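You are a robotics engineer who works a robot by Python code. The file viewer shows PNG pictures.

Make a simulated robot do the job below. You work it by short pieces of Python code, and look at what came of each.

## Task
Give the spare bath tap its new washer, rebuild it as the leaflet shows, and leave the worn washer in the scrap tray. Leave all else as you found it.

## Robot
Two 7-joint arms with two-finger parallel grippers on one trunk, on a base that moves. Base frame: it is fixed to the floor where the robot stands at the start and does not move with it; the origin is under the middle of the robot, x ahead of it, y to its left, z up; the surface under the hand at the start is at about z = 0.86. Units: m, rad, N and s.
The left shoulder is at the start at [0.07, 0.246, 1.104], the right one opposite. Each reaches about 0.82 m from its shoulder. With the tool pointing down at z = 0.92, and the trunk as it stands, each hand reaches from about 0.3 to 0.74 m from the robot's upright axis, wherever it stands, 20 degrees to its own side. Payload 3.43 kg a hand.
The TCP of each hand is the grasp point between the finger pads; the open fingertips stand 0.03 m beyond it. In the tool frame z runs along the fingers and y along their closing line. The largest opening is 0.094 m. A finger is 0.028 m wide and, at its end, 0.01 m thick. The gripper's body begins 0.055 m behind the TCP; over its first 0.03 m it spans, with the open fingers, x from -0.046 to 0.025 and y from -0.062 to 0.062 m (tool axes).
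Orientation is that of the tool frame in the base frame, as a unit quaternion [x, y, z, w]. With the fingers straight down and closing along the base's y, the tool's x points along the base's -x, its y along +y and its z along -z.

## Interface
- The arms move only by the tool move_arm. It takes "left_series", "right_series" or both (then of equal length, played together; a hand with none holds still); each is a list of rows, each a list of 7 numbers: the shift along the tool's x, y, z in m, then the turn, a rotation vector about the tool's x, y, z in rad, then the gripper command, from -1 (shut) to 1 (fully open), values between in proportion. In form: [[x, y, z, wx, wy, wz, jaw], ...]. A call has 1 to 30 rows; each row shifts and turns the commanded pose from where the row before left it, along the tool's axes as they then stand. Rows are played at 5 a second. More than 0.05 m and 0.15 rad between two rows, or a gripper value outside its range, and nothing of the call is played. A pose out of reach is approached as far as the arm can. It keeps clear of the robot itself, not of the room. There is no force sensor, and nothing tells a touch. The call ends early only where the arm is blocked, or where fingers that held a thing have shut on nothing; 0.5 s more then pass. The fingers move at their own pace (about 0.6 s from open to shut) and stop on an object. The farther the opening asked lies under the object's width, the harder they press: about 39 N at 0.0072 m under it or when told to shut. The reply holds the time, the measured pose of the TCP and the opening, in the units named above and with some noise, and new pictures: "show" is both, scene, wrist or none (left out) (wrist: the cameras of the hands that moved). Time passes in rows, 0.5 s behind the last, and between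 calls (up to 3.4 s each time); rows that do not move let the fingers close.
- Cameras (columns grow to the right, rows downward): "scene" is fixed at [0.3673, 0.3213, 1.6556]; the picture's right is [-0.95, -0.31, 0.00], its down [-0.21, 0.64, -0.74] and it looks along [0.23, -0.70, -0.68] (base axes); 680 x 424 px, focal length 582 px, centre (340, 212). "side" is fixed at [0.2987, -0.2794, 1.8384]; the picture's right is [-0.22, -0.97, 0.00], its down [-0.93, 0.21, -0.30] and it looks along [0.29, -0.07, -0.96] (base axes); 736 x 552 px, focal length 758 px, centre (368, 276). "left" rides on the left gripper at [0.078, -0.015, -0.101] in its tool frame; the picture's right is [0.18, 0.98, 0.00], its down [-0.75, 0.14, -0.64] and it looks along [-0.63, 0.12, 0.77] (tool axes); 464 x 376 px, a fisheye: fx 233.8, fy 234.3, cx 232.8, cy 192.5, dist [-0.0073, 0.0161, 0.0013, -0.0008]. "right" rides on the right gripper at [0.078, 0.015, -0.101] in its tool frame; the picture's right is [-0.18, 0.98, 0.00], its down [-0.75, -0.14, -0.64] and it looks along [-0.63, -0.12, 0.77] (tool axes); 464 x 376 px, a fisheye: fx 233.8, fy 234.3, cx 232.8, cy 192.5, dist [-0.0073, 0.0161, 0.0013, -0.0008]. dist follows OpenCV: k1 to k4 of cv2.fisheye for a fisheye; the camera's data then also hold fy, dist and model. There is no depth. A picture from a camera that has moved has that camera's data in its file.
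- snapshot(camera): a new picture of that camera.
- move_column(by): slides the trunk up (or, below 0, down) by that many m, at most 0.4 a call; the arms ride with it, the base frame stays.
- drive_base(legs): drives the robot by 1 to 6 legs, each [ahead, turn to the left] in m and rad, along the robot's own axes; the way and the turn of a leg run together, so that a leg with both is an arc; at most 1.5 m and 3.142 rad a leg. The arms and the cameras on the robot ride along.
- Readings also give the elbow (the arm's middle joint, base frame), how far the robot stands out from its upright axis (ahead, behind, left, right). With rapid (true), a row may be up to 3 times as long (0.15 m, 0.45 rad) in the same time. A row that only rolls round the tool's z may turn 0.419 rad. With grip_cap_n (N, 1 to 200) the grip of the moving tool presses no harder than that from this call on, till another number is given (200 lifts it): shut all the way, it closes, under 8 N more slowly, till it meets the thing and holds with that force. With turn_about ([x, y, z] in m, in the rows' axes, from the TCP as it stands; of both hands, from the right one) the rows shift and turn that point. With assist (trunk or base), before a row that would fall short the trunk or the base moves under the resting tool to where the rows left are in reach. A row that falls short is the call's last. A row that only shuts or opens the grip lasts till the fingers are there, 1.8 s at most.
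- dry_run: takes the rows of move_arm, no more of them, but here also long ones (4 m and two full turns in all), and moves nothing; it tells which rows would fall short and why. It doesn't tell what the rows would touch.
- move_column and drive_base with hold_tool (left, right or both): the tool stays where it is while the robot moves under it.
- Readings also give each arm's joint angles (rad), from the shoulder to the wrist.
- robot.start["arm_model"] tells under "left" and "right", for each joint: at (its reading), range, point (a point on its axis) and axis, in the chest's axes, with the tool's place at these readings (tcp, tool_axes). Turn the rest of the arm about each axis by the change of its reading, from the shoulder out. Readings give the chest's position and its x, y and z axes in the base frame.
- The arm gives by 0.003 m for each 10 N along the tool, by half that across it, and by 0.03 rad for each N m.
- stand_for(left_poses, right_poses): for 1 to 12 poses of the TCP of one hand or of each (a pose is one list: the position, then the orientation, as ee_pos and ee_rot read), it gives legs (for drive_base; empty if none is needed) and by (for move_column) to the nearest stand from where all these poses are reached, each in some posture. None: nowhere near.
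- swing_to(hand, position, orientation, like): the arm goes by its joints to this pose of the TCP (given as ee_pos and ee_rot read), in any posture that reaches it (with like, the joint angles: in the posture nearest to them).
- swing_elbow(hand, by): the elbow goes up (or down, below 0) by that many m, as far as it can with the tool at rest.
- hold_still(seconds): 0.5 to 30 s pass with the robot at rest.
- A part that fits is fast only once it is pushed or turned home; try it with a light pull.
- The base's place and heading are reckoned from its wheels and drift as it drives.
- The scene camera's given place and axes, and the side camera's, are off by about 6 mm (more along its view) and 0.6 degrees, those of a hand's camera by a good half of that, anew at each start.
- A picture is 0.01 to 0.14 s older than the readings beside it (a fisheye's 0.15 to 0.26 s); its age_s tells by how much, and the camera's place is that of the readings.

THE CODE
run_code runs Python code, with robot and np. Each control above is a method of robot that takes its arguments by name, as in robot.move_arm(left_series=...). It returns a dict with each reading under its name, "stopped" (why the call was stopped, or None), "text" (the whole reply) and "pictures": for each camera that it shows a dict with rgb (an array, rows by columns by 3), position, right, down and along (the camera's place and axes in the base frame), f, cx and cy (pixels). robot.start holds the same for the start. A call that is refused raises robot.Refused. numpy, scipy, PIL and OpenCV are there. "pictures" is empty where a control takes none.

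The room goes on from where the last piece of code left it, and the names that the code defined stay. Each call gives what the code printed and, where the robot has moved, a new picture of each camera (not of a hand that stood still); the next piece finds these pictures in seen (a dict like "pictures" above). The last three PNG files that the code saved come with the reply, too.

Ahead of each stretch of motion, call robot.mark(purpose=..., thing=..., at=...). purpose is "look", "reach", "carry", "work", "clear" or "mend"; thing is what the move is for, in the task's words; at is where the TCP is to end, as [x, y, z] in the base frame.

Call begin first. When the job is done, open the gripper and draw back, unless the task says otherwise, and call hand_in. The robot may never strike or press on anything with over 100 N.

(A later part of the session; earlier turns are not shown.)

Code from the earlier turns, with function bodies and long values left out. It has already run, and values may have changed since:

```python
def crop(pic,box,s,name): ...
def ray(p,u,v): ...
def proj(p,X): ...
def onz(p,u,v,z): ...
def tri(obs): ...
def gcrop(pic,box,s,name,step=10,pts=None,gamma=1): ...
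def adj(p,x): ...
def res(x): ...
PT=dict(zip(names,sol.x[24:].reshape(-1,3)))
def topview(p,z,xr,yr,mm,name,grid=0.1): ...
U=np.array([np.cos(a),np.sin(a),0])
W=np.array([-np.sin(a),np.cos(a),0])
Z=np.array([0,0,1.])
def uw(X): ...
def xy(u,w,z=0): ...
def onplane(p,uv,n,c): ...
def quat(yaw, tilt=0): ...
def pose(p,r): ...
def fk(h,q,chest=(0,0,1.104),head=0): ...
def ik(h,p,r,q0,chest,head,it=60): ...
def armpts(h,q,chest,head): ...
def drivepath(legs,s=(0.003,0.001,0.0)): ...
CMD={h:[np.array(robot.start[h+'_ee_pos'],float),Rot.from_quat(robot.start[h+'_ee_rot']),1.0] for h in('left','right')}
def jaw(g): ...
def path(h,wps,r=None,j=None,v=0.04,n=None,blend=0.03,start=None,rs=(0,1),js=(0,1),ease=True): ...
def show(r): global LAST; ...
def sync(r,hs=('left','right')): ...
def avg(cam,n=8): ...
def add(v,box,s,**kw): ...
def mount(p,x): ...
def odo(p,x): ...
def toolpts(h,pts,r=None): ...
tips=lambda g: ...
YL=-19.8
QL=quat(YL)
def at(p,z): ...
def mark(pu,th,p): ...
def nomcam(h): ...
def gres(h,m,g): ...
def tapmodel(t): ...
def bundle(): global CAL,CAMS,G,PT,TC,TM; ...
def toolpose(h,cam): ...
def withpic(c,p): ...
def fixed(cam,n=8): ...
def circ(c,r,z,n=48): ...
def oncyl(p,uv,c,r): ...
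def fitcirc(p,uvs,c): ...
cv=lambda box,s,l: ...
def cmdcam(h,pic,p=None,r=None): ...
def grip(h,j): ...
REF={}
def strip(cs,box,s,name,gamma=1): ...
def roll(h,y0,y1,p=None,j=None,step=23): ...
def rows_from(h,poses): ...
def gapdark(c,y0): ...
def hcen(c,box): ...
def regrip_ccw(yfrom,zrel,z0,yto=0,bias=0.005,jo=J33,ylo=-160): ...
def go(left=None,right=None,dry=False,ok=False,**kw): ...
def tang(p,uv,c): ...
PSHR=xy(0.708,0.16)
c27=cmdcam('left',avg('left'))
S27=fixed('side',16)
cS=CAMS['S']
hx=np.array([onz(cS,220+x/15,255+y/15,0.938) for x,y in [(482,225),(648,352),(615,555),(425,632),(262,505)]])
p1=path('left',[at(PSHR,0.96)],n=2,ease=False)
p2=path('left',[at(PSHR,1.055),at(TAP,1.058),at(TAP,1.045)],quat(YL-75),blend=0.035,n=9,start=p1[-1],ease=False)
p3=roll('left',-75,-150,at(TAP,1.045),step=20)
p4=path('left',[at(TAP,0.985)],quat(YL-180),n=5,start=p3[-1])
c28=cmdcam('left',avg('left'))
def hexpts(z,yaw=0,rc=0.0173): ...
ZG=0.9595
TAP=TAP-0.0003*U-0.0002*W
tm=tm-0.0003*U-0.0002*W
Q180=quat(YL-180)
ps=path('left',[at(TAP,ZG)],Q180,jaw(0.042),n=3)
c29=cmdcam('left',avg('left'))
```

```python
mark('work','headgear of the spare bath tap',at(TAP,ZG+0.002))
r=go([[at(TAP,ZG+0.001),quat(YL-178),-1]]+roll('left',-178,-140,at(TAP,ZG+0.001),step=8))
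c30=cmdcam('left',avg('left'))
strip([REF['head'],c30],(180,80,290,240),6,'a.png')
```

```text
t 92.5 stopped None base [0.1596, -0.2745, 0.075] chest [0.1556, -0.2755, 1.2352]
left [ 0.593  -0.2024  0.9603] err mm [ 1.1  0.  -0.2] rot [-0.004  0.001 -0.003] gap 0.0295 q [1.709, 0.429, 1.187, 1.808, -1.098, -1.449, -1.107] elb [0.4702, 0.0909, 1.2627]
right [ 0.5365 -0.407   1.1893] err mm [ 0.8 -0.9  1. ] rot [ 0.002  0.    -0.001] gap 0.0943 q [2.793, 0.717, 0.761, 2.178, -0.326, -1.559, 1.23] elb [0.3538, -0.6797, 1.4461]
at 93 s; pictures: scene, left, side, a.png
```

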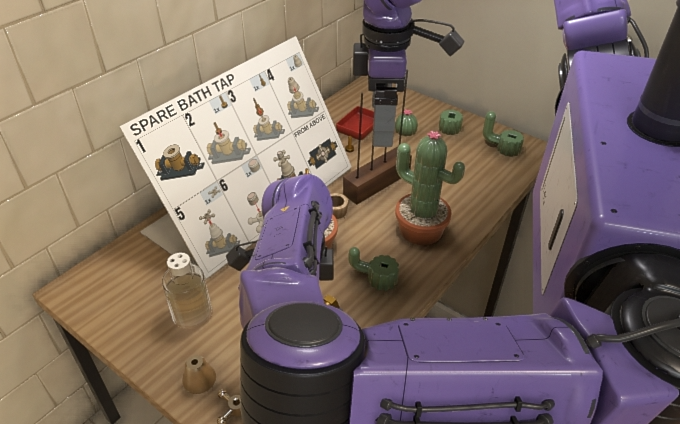

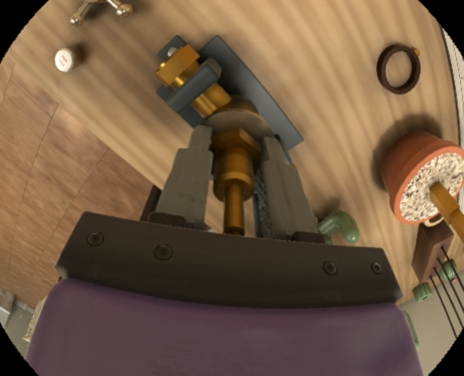

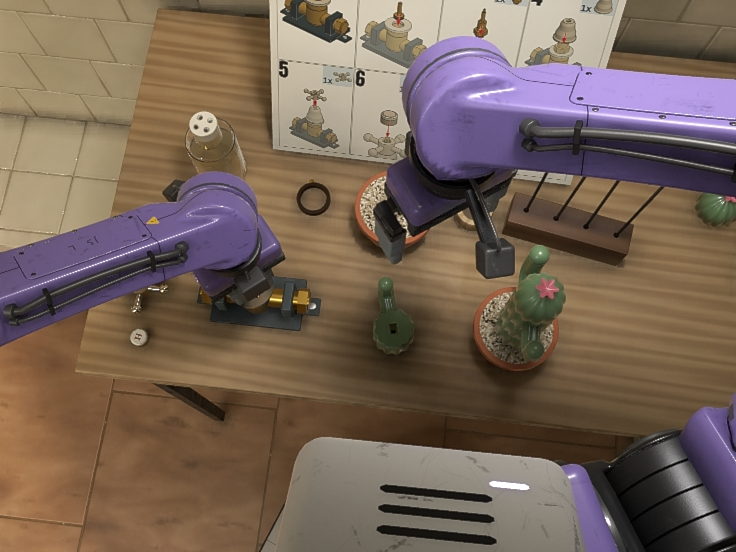

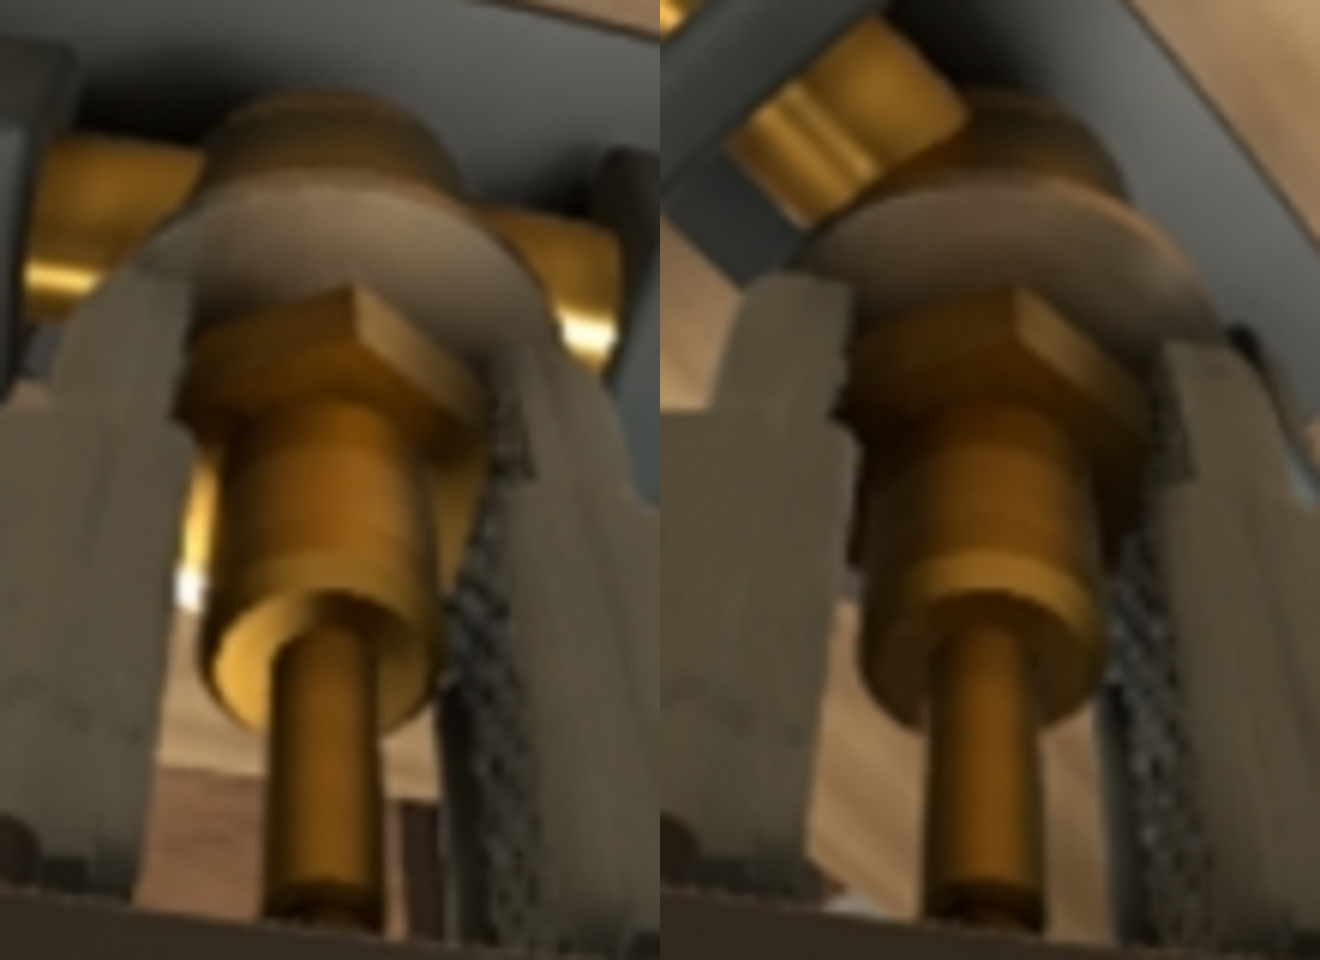

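```python
z1=ZG+0.005
mark('work','headgear of the spare bath tap',at(TAP,z1))
r=go([[at(TAP,z1),quat(YL-132),-1]]+roll('left',-132,115,at(TAP,z1),step=20)+roll('left',115,120,at(TAP,z1)))
c31=cmdcam('left',avg('left'))
strip([REF['head'],c31],(180,80,290,240),6,'a.png'); gcrop(fixed('scene'),(265,280,345,360),9,'b.png')
```

```text
t 96.1 stopped None base [0.1596, -0.2745, 0.075] chest [0.1555, -0.2762, 1.234]
left [ 0.5923 -0.2021  0.9615] err mm [ 0.4  0.3 -3. ] rot [-0.004  0.001  0.002] gap 0.0295 q [2.337, -0.14, 0.504, 1.817, -0.3, -0.695, 2.714] elb [0.4302, -0.0637, 1.4128]
right [ 0.5372 -0.4078  1.1892] err mm [ 1.5 -1.7  0.9] rot [ 0.002  0.    -0.001] gap 0.0943 q [2.794, 0.717, 0.761, 2.176, -0.323, -1.562, 1.23] elb [0.3569, -0.681, 1.4442]
at 96 s; pictures: scene, left, side, a.png, b.png
```

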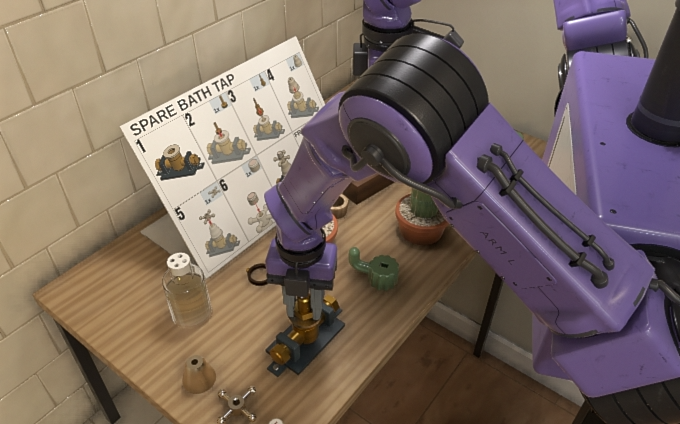

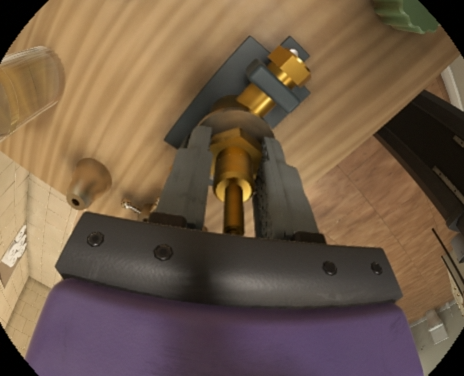

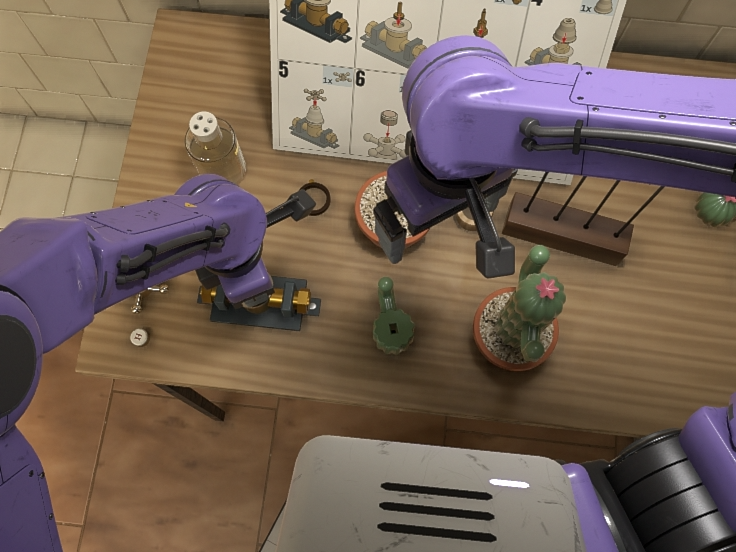

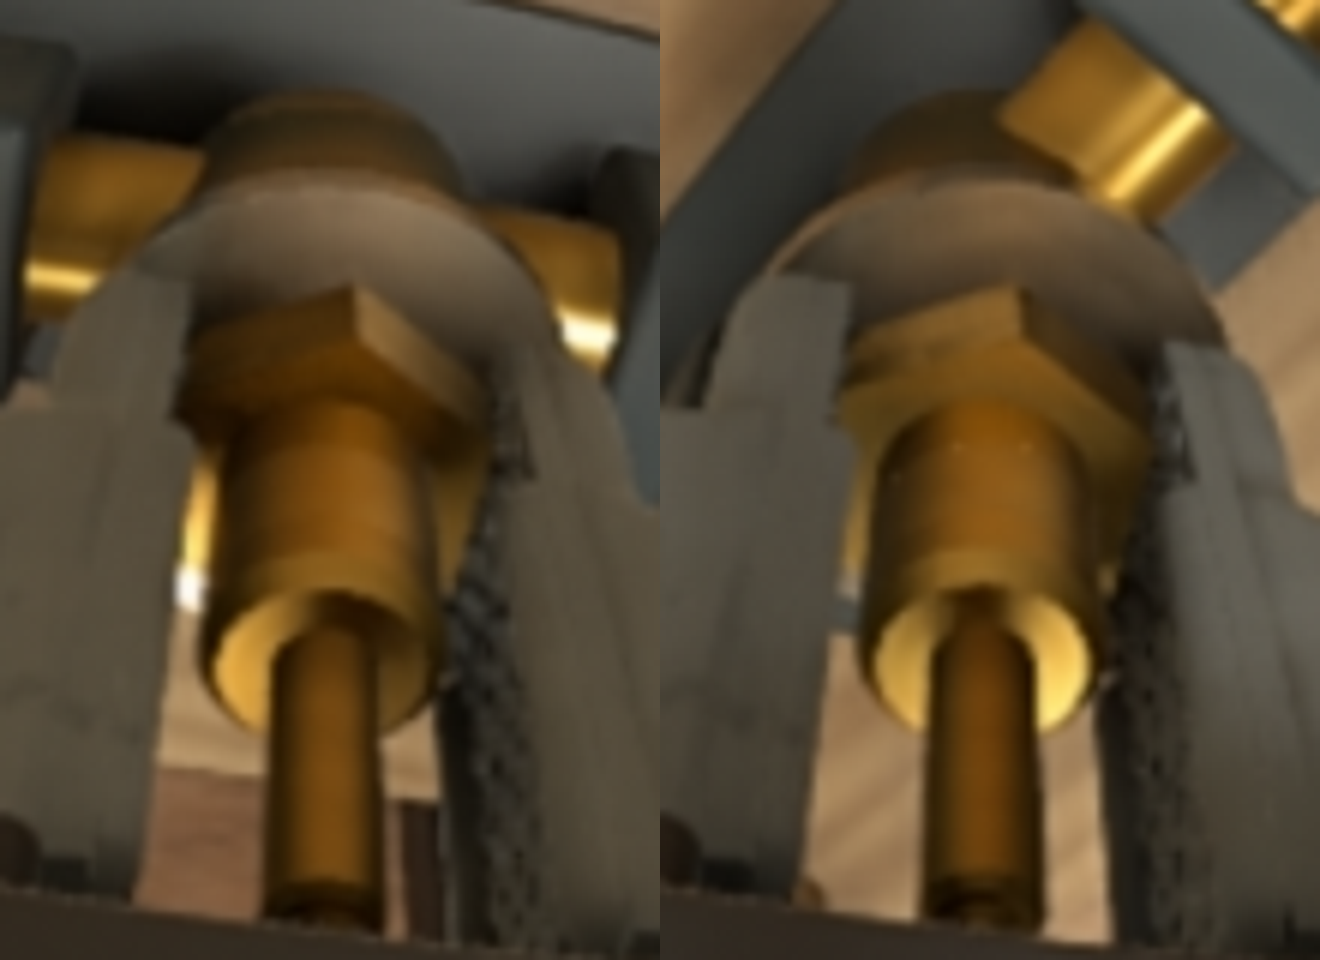

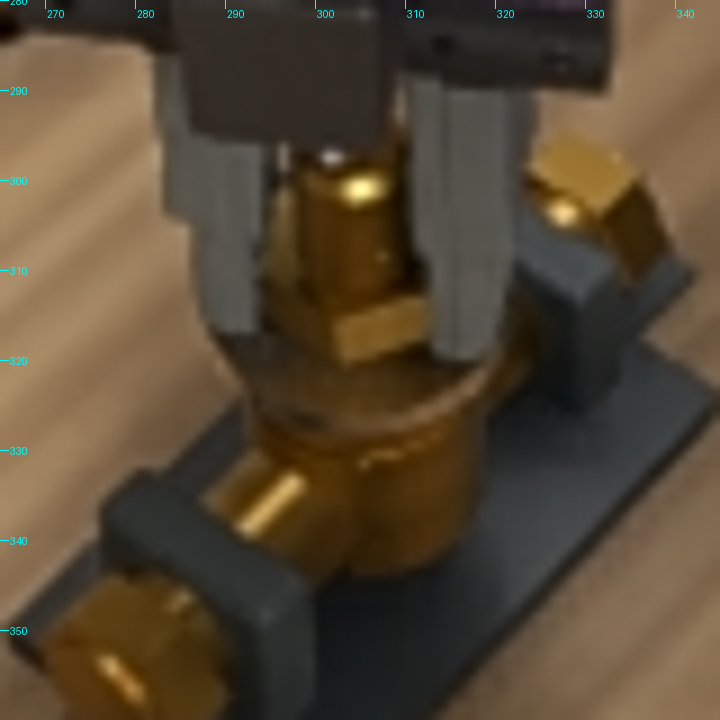

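```python
J44=jaw(0.044)
mark('work','headgear of the spare bath tap',at(TAP,ZG+0.0065))
r=regrip_ccw(120,ZG+0.0015,ZG+0.001,yto=120,bias=0.0055,jo=J44,ylo=-180)
c32=cmdcam('left',avg('left'))
strip([c31,c32],(180,80,290,240),6,'a.png'); gcrop(fixed('scene'),(265,280,345,360),9,'b.png')
```

```text
t 100.1 stopped None base [0.1596, -0.2745, 0.075] chest [0.1552, -0.2746, 1.24]
left [ 0.5932 -0.2025  0.9606] err mm [ 1.3 -0.1  0.1] rot [ 0.001  0.004 -0.004] gap 0.0445 q [1.625, 0.449, 1.269, 1.806, -1.134, -1.536, -1.766] elb [0.4721, 0.0947, 1.2473]
right [ 0.5363 -0.408   1.1899] err mm [ 0.6 -1.9  1.6] rot [ 0.     0.    -0.001] gap 0.0943 q [2.786, 0.717, 0.757, 2.185, -0.339, -1.546, 1.229] elb [0.3571, -0.684, 1.4496]
t 104.6 stopped None base [0.1596, -0.2745, 0.075] chest [0.1556, -0.275, 1.2399]
left [ 0.5925 -0.2009  0.9638] err mm [ 0.6  1.5 -2.2] rot [-0.003 -0.     0.005] gap 0.0295 q [2.321, -0.131, 0.508, 1.813, -0.335, -0.695, 2.74] elb [0.4359, -0.0619, 1.4168]
right [ 0.5367 -0.4084  1.1899] err mm [ 1.  -2.3  1.6] rot [ 0.002  0.    -0.001] gap 0.0943 q [2.786, 0.717, 0.757, 2.185, -0.339, -1.546, 1.229] elb [0.357, -0.6817, 1.4473]
at 105 s; pictures: scene, side, a.png, b.png
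```

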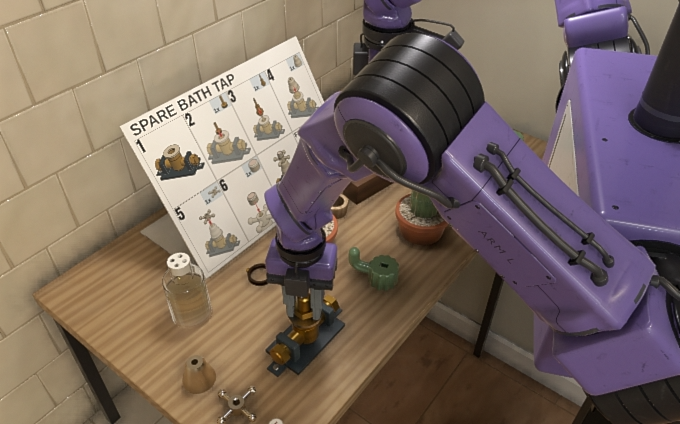

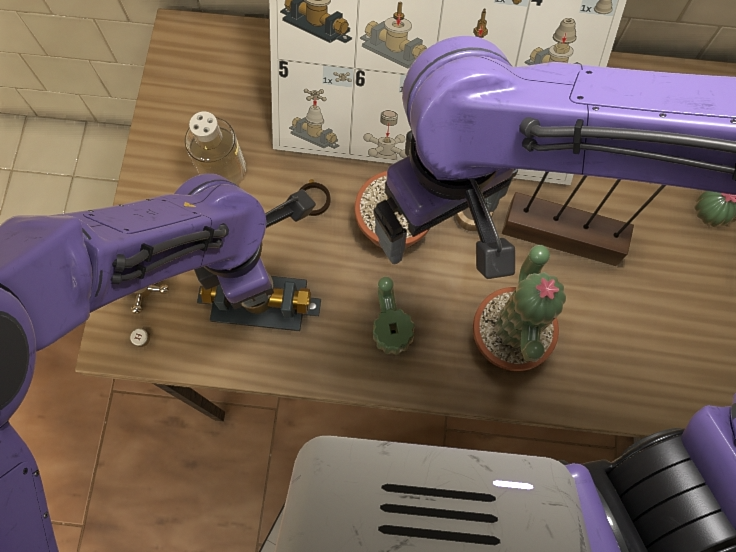

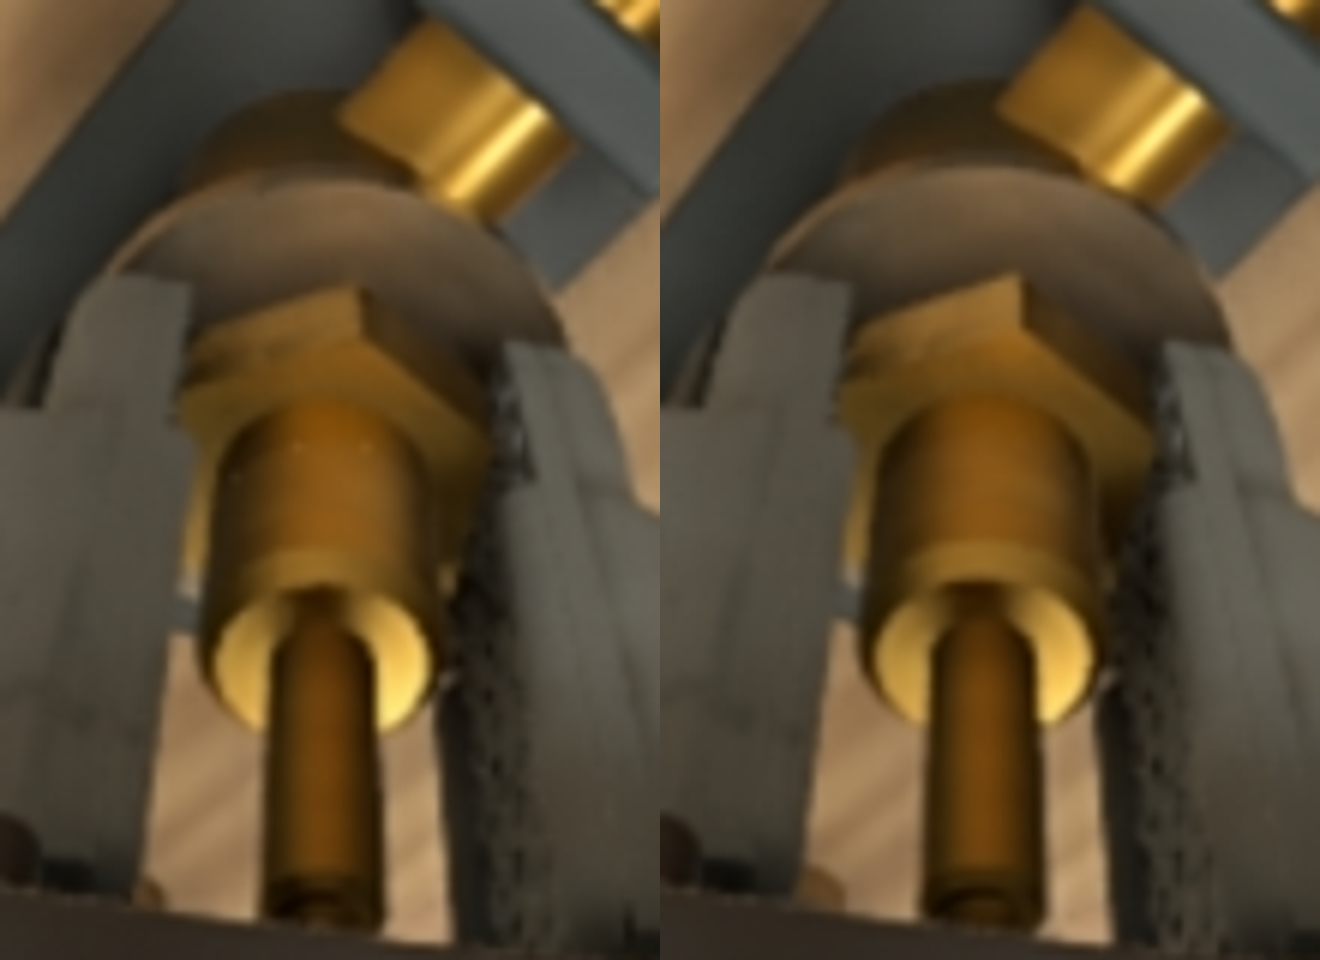

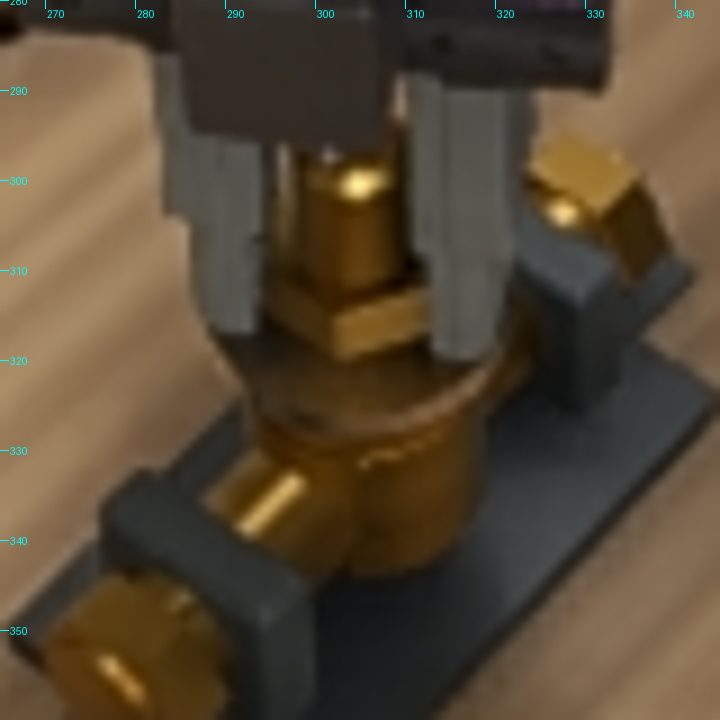

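```python
mark('work','headgear of the spare bath tap',at(TAP,ZG+0.0085))
r=regrip_ccw(120,ZG+0.003,ZG+0.0022,yto=120,bias=0.006,jo=J44,ylo=-180)
c33=cmdcam('left',avg('left'))
strip([c32,c33],(180,80,290,240),5,'a.png'); gcrop(fixed('scene'),(265,280,345,360),8,'b.png')
```

```text
t 108.7 stopped None base [0.1596, -0.2745, 0.075] chest [0.155, -0.2753, 1.2368]
left [ 0.593  -0.2029  0.9618] err mm [ 1.1 -0.5  0.1] rot [-0.002  0.002 -0.   ] gap 0.0445 q [1.642, 0.449, 1.262, 1.808, -1.122, -1.529, -1.766] elb [0.4713, 0.098, 1.2435]
right [ 0.5365 -0.408   1.1901] err mm [ 0.8 -1.9  1.8] rot [ 0.002  0.    -0.001] gap 0.0943 q [2.791, 0.717, 0.759, 2.18, -0.33, -1.555, 1.229] elb [0.3571, -0.6827, 1.4457]
t 113.1 stopped None base [0.1596, -0.2745, 0.075] chest [0.1558, -0.2749, 1.2384]
left [ 0.5931 -0.2015  0.9647] err mm [ 1.2  0.9 -3. ] rot [-0.     0.003  0.   ] gap 0.0294 q [2.325, -0.131, 0.511, 1.812, -0.325, -0.702, 2.731] elb [0.433, -0.0593, 1.4146]
right [ 0.538  -0.4059  1.1884] err mm [2.3 0.2 0.1] rot [-0.     0.002 -0.001] gap 0.0943 q [2.787, 0.717, 0.759, 2.183, -0.337, -1.55, 1.229] elb [0.3569, -0.6823, 1.4477]
at 113 s; pictures: scene, side, a.png, b.png
```

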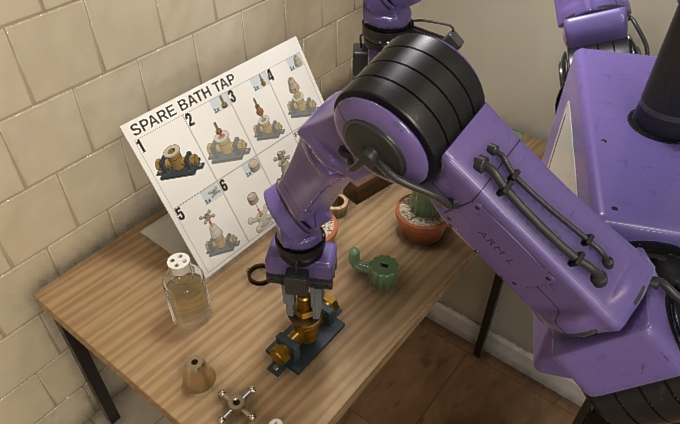

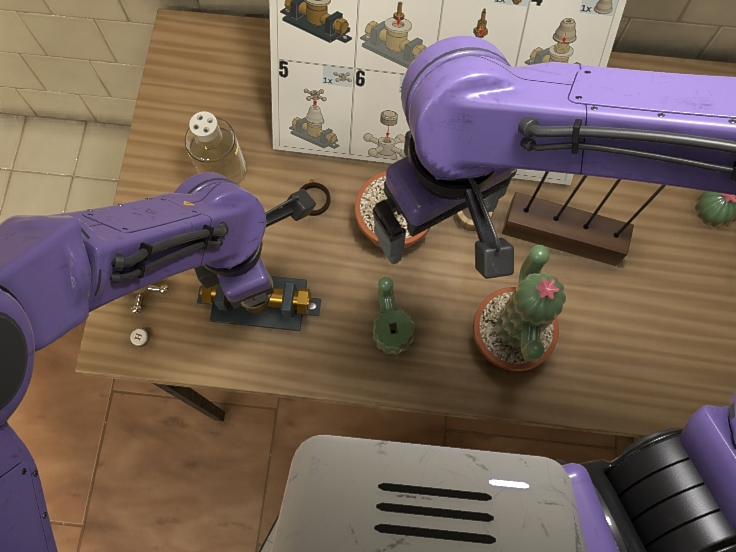

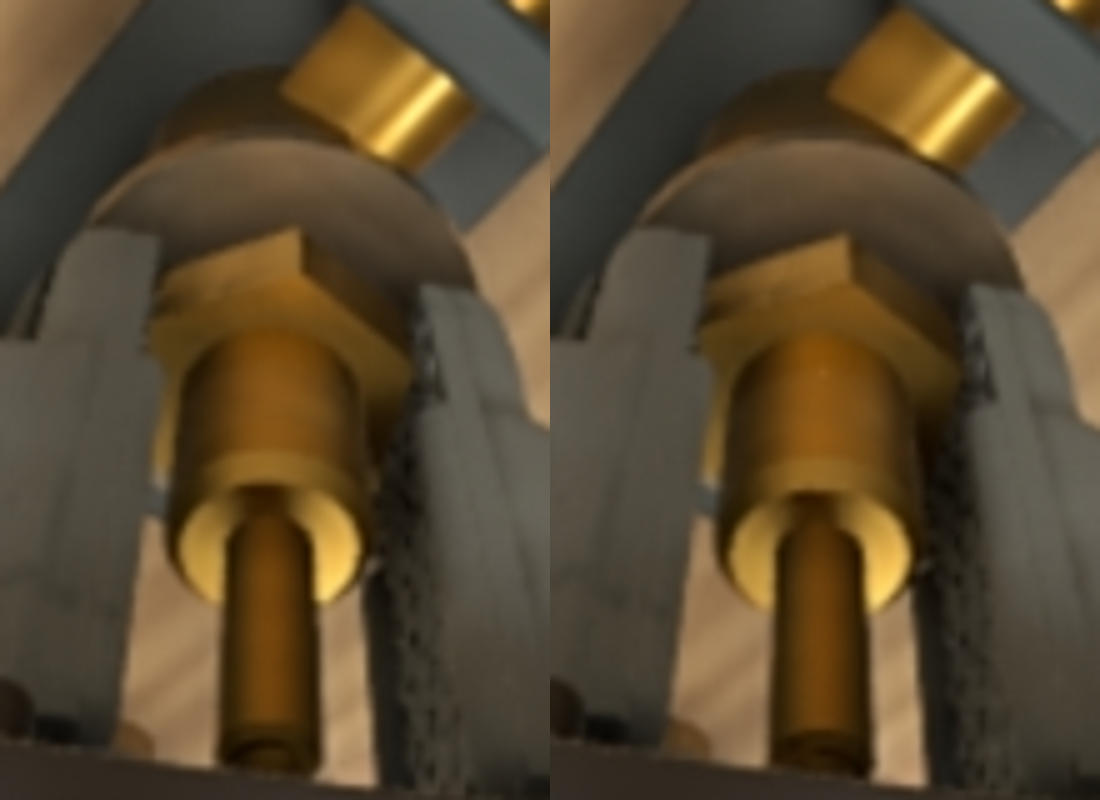

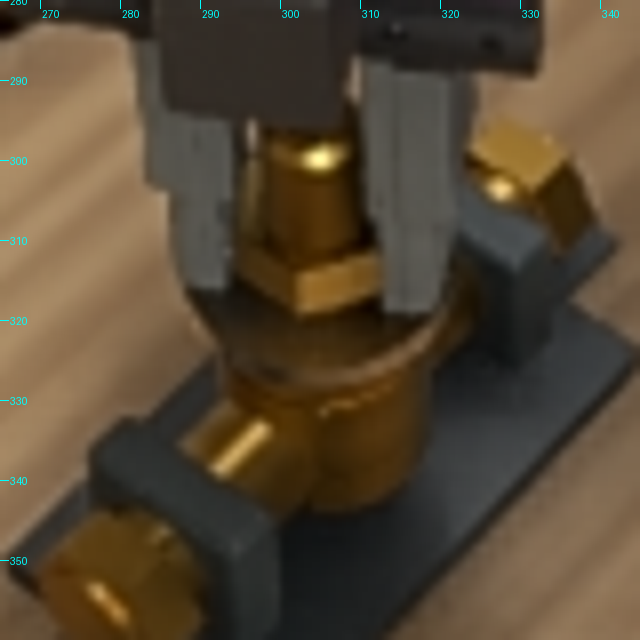

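```python
mark('work','headgear of the spare bath tap',at(TAP,ZG+0.0095))
r=regrip_ccw(120,ZG+0.0045,ZG+0.0037,yto=120,bias=0.006,jo=J44,ylo=-180)
c34=cmdcam('left',avg('left'))
strip([c33,c34],(180,80,290,240),5,'a.png'); C34=fixed('scene'); gcrop(C34,(265,280,345,360),8,'b.png')
```

```text
t 117.3 stopped None base [0.1596, -0.2745, 0.075] chest [0.1565, -0.2757, 1.244]
left [ 0.592  -0.202   0.9638] err mm [0.1 0.4 0.6] rot [-0.    -0.002 -0.   ] gap 0.0445 q [1.628, 0.447, 1.257, 1.808, -1.145, -1.518, -1.763] elb [0.4726, 0.097, 1.2496]
right [ 0.5368 -0.4067  1.1896] err mm [ 1.1 -0.6  1.3] rot [ 0.002  0.    -0.001] gap 0.0943 q [2.779, 0.719, 0.754, 2.192, -0.354, -1.534, 1.229] elb [0.3585, -0.6824, 1.4504]
t 121.8 stopped None base [0.1596, -0.2745, 0.075] chest [0.1568, -0.2753, 1.2444]
left [ 0.5925 -0.203   0.9701] err mm [ 0.6 -0.6  0.9] rot [-0.002  0.001  0.003] gap 0.0296 q [2.327, -0.14, 0.506, 1.81, -0.312, -0.7, 2.726] elb [0.4364, -0.0604, 1.4207]
right [ 0.5371 -0.4064  1.1896] err mm [ 1.4 -0.3  1.3] rot [ 0.     0.    -0.001] gap 0.0943 q [2.777, 0.719, 0.754, 2.192, -0.356, -1.532, 1.229] elb [0.3584, -0.6813, 1.4536]
at 122 s; pictures: scene, left, side, a.png, b.png
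```

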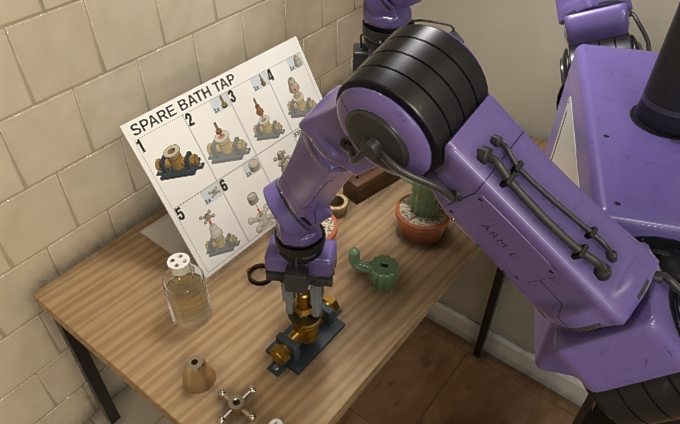

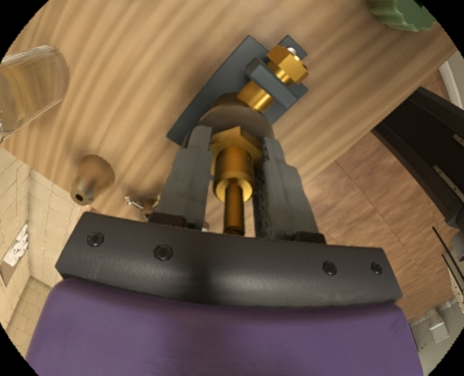

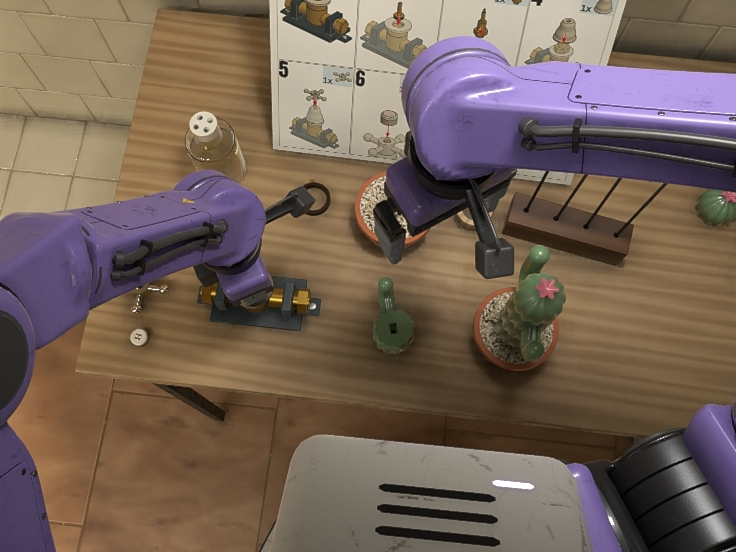

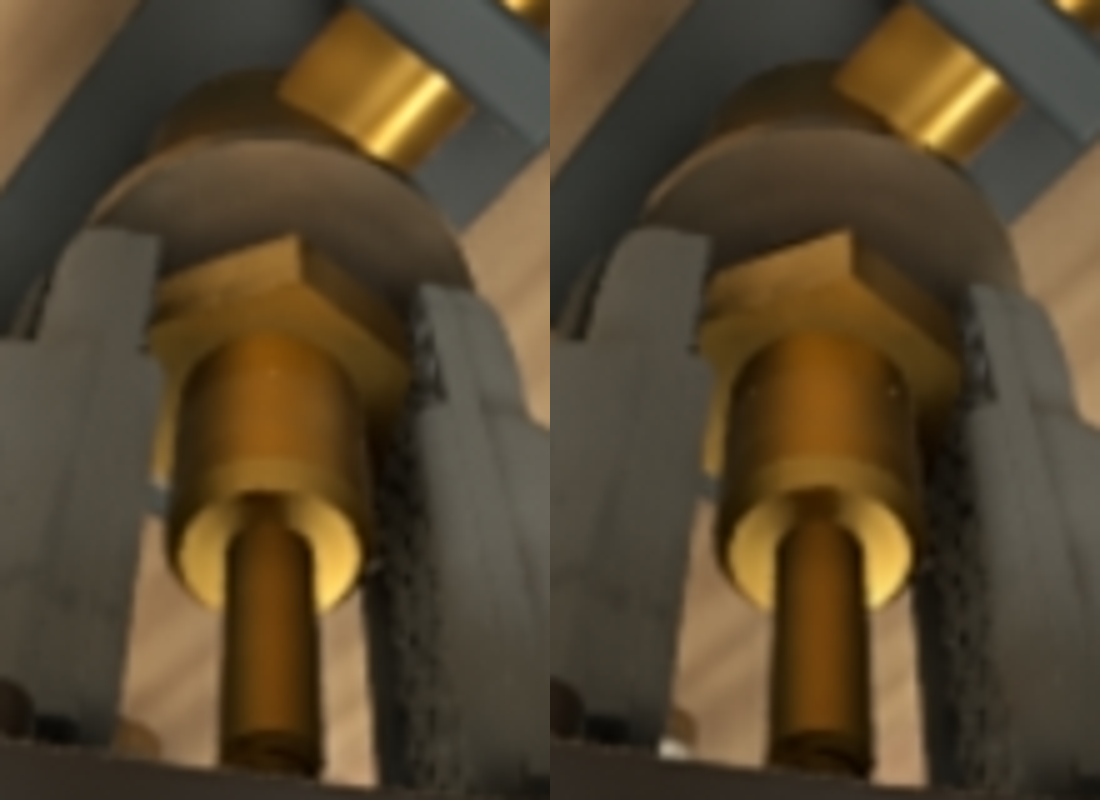

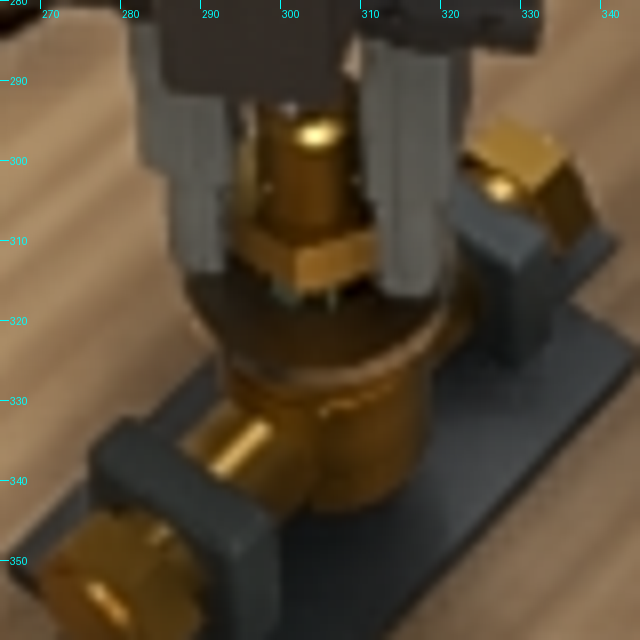

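```python
REF['head_free']=c34; REF['head_free_sc']=C34; Q120=quat(YL+120)
mark('carry','headgear of the spare bath tap',at(TAP,1.005))
r=go(path('left',[at(TAP,1.005)],n=5))
REF['head_up']=cmdcam('left',avg('left')); REF['head_up_sc']=fixed('scene',16); TAPL=TAP.copy()
gcrop(REF['head_up'],(160,40,320,240),5,'a.png',pts=tm[5:]); gcrop(REF['head_up_sc'],(265,265,345,350),11,'b.png'); gcrop(avg('right'),(300,85,385,170),10,'c.png')
```

```text
t 123.3 stopped None base [0.1596, -0.2745, 0.075] chest [0.1565, -0.2757, 1.2439]
left [ 0.5923 -0.202   1.0056] err mm [0.4 0.4 0.6] rot [-0.     0.003  0.   ] gap 0.0296 q [2.428, -0.119, 0.522, 1.836, -0.213, -0.771, 2.684] elb [0.4186, -0.0579, 1.4403]
right [ 0.5368 -0.4068  1.1897] err mm [ 1.1 -0.7  1.4] rot [ 0.002  0.    -0.001] gap 0.0943 q [2.779, 0.719, 0.756, 2.192, -0.354, -1.534, 1.229] elb [0.3579, -0.682, 1.4523]
at 123 s; pictures: scene, left, side, a.png, b.png, c.png
```

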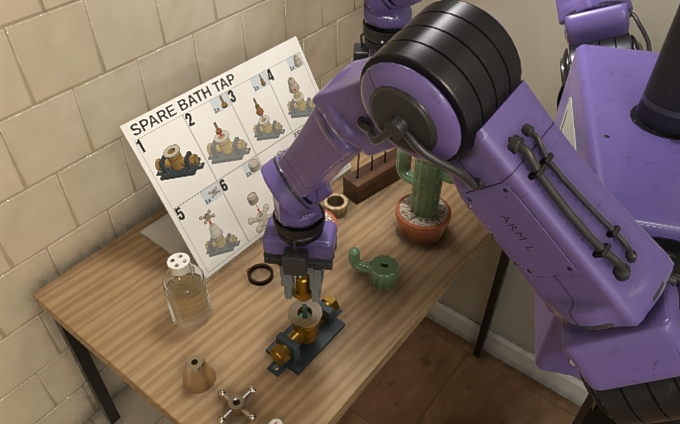

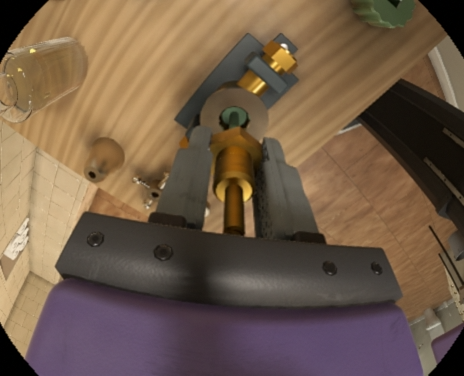

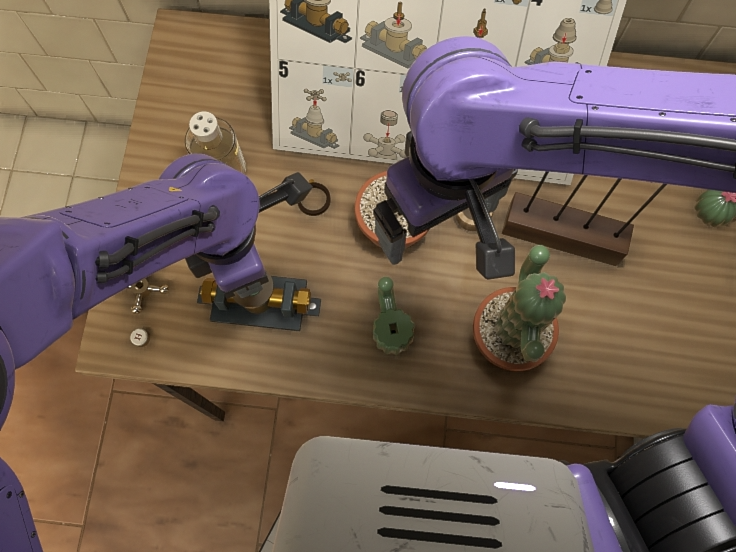

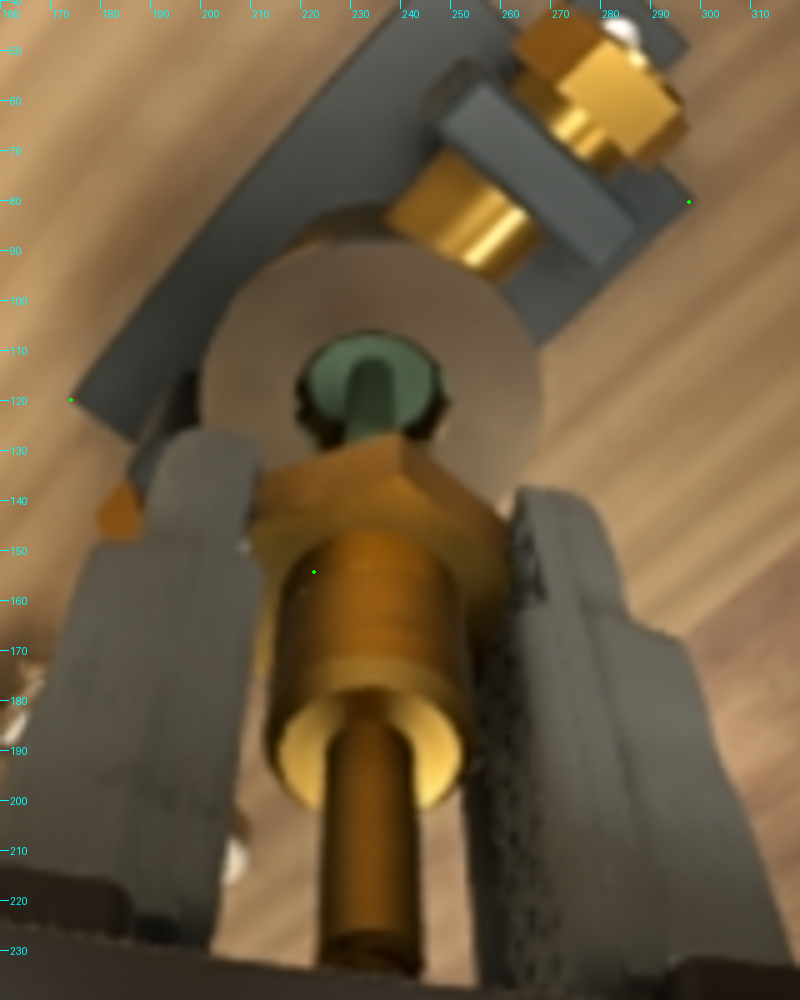

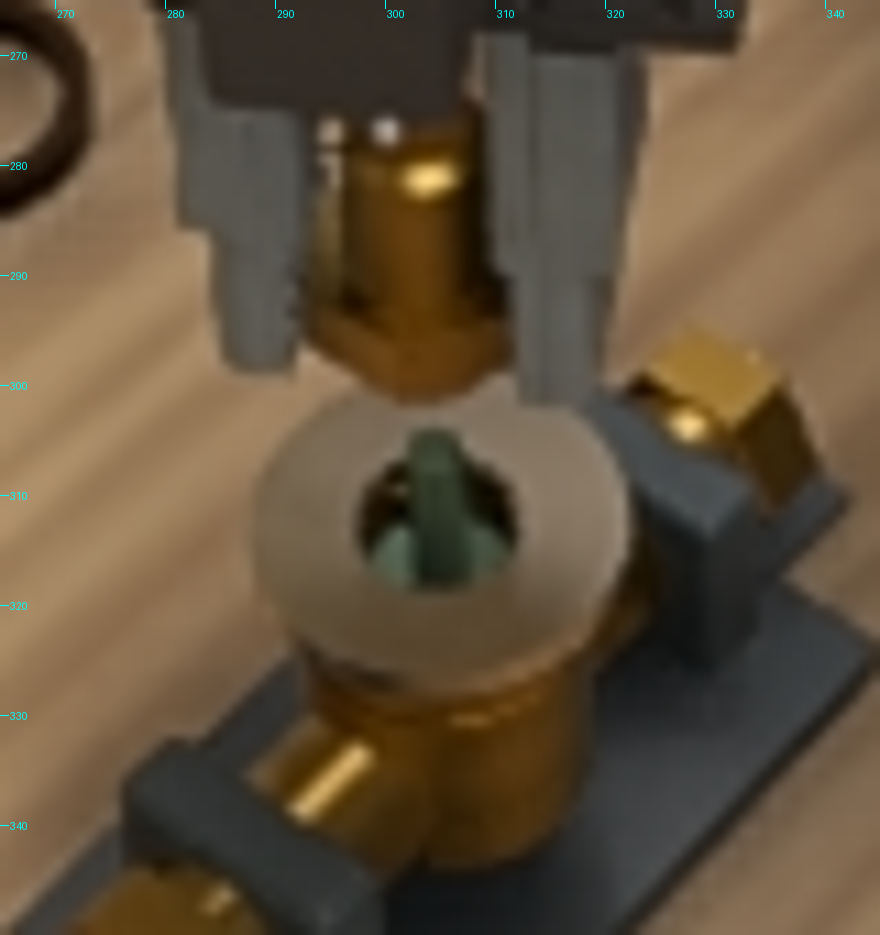

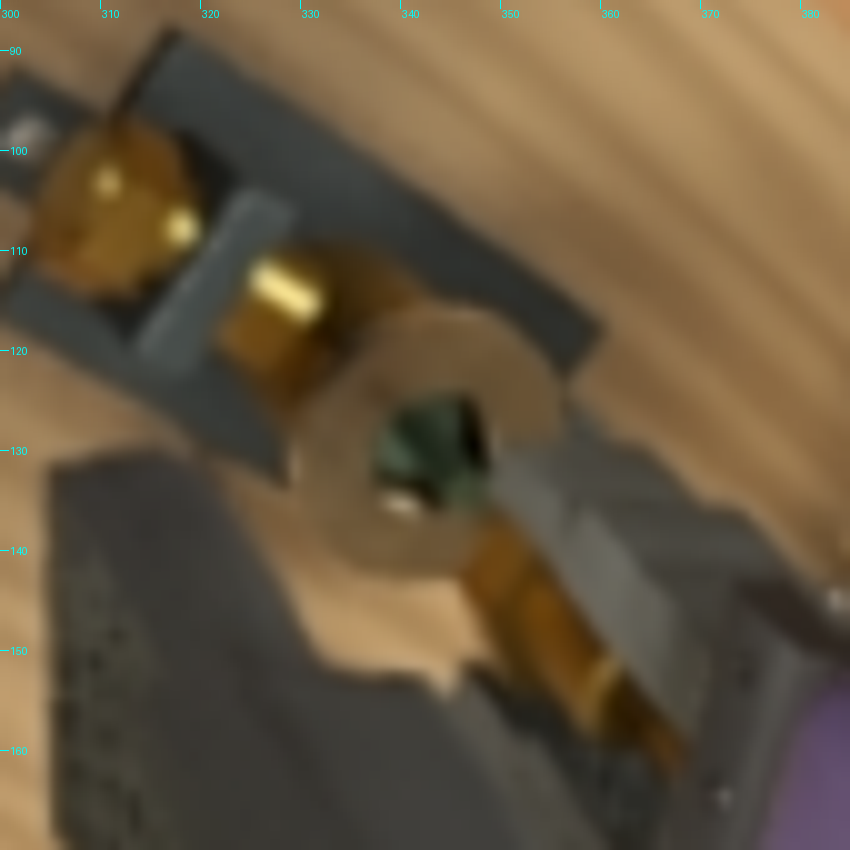

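```python
print('stem',tri([(CAMS['C'],265+436/11,265+447/11),(CAMS['R2'],346.5,134.3)]), tang(CAMS['C'],(265+436/11,265+447/11),TM))
print('washer',PT['wtop'],PT['wdisc'],uw(PT['wtop']),uw(PT['leafR']))
trc=[tri([(CAMS['S'],*s),(CAMS['C'],*c)])[0] for s,c in [((480+810/5,90+108/5),(290+231/5,60+322/5)),((480+1152/5,90+120/5),(290+341/5,60+231/5)),((480+1174/5,90+347/5),(290+459/5,60+270/5)),((480+822/5,90+343/5),(290+356/5,60+368/5))]]
TRAY=np.mean(trc,0); print('tray',TRAY,uw(TRAY))
rods=np.array([PT['rb%d'%i]+(PT['r%d'%i]+0.005*Z-PT['rb%d'%i])*s for i in(1,2,3,4) for s in np.linspace(0,1,41)])
cact=np.array([at(PT['cact'],z) for z in np.linspace(0.9,1.09,20)]); post=np.array([at(PT['post'],z) for z in np.linspace(0.9,1.05,20)])
wR=uw(PT['leafR'])[1]; leaf=np.array([xy(0.84+0.145*s,w,0.857+0.268*s) for s in np.linspace(0,1,80) for w in np.r_[np.linspace(wR,wR+0.06,13),np.linspace(wR+0.07,0.015,30)]])
OBS=dict(rods=rods,cact=cact,post=post,leaf=leaf)
BOX=[((-.025,-.05,-.115),(.025,.05,-.043)),((-.046,-.022,-.125),(-.02,.022,-.065)),((.06,-.005,-.14),(.108,.035,-.085)),((-.036,-.036,-.17),(.036,.036,-.11)),((.03,0,-.15),(.08,.025,-.11)),((-.014,-.035,-.05),(.014,.035,.03))]
def handclear(p,r):
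    o={}
    for k,X in OBS.items():
        T=r.inv().apply(X-p); o[k]=min(np.linalg.norm(np.maximum(np.maximum(np.array(a)-T,T-np.array(b)),0),axis=1).min() for a,b in BOX)
    return o
def armclear(q,ch=None):
    ap=armpts('right',q,LAST['chest position'] if ch is None else ch,0.0755)[:20]
    return {k:np.linalg.norm(ap[:,None]-X,axis=2).min() for k,X in OBS.items()}
fmt=lambda o:' '.join('%s %.3f'%kv for kv in o.items())
def tcpfor(tip,r): return np.array(tip)-r.apply([0,0,0.03])
for yw,tl in [(60,0),(90,0),(60,12),(75,12),(90,12),(75,8)]:
    r_=quat(yw,tl); print(yw,tl,fmt(handclear(tcpfor(at(PT['wtop'],0.884),r_),r_)))
QR=quat(70,12)
def simulate(ps,q=None,every=False):
    q=np.array(LAST['right_joint angles']) if q is None else q; hc={}; ac={}
    for P_,R_,_ in ps:
        q,e=ik('right',P_,R_,q,LAST['chest position'],0.0755)
        for k,v in handclear(P_,R_).items(): hc[k]=min(v,hc.get(k,9))
        for k,v in armclear(q).items(): ac[k]=min(v,ac.get(k,9))
    print('hand',fmt(hc),'| arm',fmt(ac),'| q',q.round(2),'elbow',fk('right',q,LAST['chest position'],0.0755)[0][3]); return q
WAIT=xy(0.62,0.25,1.04)
pl=path('left',[at(TAP,1.04),WAIT],n=8)
pr=[CMD['right']]*3+path('right',[tcpfor(at(TAP,1.06),QR),tcpfor(at(TAP,0.965),QR)],QR,jaw(0.03),blend=0.06,n=11,rs=(0,0.85))
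go(pl,pr,dry=True); q=simulate(pr)
ps=path('right',[tcpfor(at(TAP,0.932),QR),tcpfor(at(TAP,1.17),QR),tcpfor(at(TRAY,1.17),QR),tcpfor(at(TRAY,0.89),QR)],start=pr[-1],blend=0.08); q=simulate(ps,q)
ps=path('right',[tcpfor(at(TRAY,0.93),QR),tcpfor(at(PT['wtop'],0.93),QR),tcpfor(at(PT['wtop'],0.884),QR)],start=ps[-1]); q=simulate(ps,q)
```

```text
stem (array([ 0.5926, -0.2024,  0.9435]), [0.0005, 0.0005]) [0.0004 0.9432]
washer [ 0.6806 -0.7229  0.8922] [ 0.6812 -0.7232  0.8609] [ 0.8805 -0.4589  0.8922] [ 0.8395 -0.4074  0.8542]
tray [ 0.6882 -0.823   0.8742] [ 0.9206 -0.5508  0.8742]
60 0 rods 0.076 cact 0.244 post 0.268 leaf 0.009
90 0 rods 0.074 cact 0.246 post 0.272 leaf 0.012
60 12 rods 0.078 cact 0.248 post 0.286 leaf 0.031
75 12 rods 0.080 cact 0.251 post 0.288 leaf 0.026
90 12 rods 0.081 cact 0.258 post 0.293 leaf 0.025
75 8 rods 0.078 cact 0.248 post 0.281 leaf 0.019
14 rows: every row is in reach
hand rods 0.154 cact 0.116 post 0.115 leaf 0.208 | arm rods 0.237 cact 0.222 post 0.214 leaf 0.343 | q [ 1.98  0.21  0.99  1.81 -1.06 -0.97  0.54] elbow [ 0.5175 -0.5325  1.3441]
hand rods 0.060 cact 0.154 post 0.119 leaf 0.101 | arm rods 0.169 cact 0.217 post 0.203 leaf 0.195 | q [ 1.72  1.25  0.87  1.05 -0.63 -1.3  -1.18] elbow [ 0.3801 -0.7736  1.2422]
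hand rods 0.079 cact 0.249 post 0.287 leaf 0.027 | arm rods 0.106 cact 0.255 post 0.365 leaf 0.126 | q [ 1.84  1.3   0.81  1.44 -0.88 -1.17 -0.86] elbow [ 0.3653 -0.7808  1.2502]
at 123 s; pictures: scene, side
```

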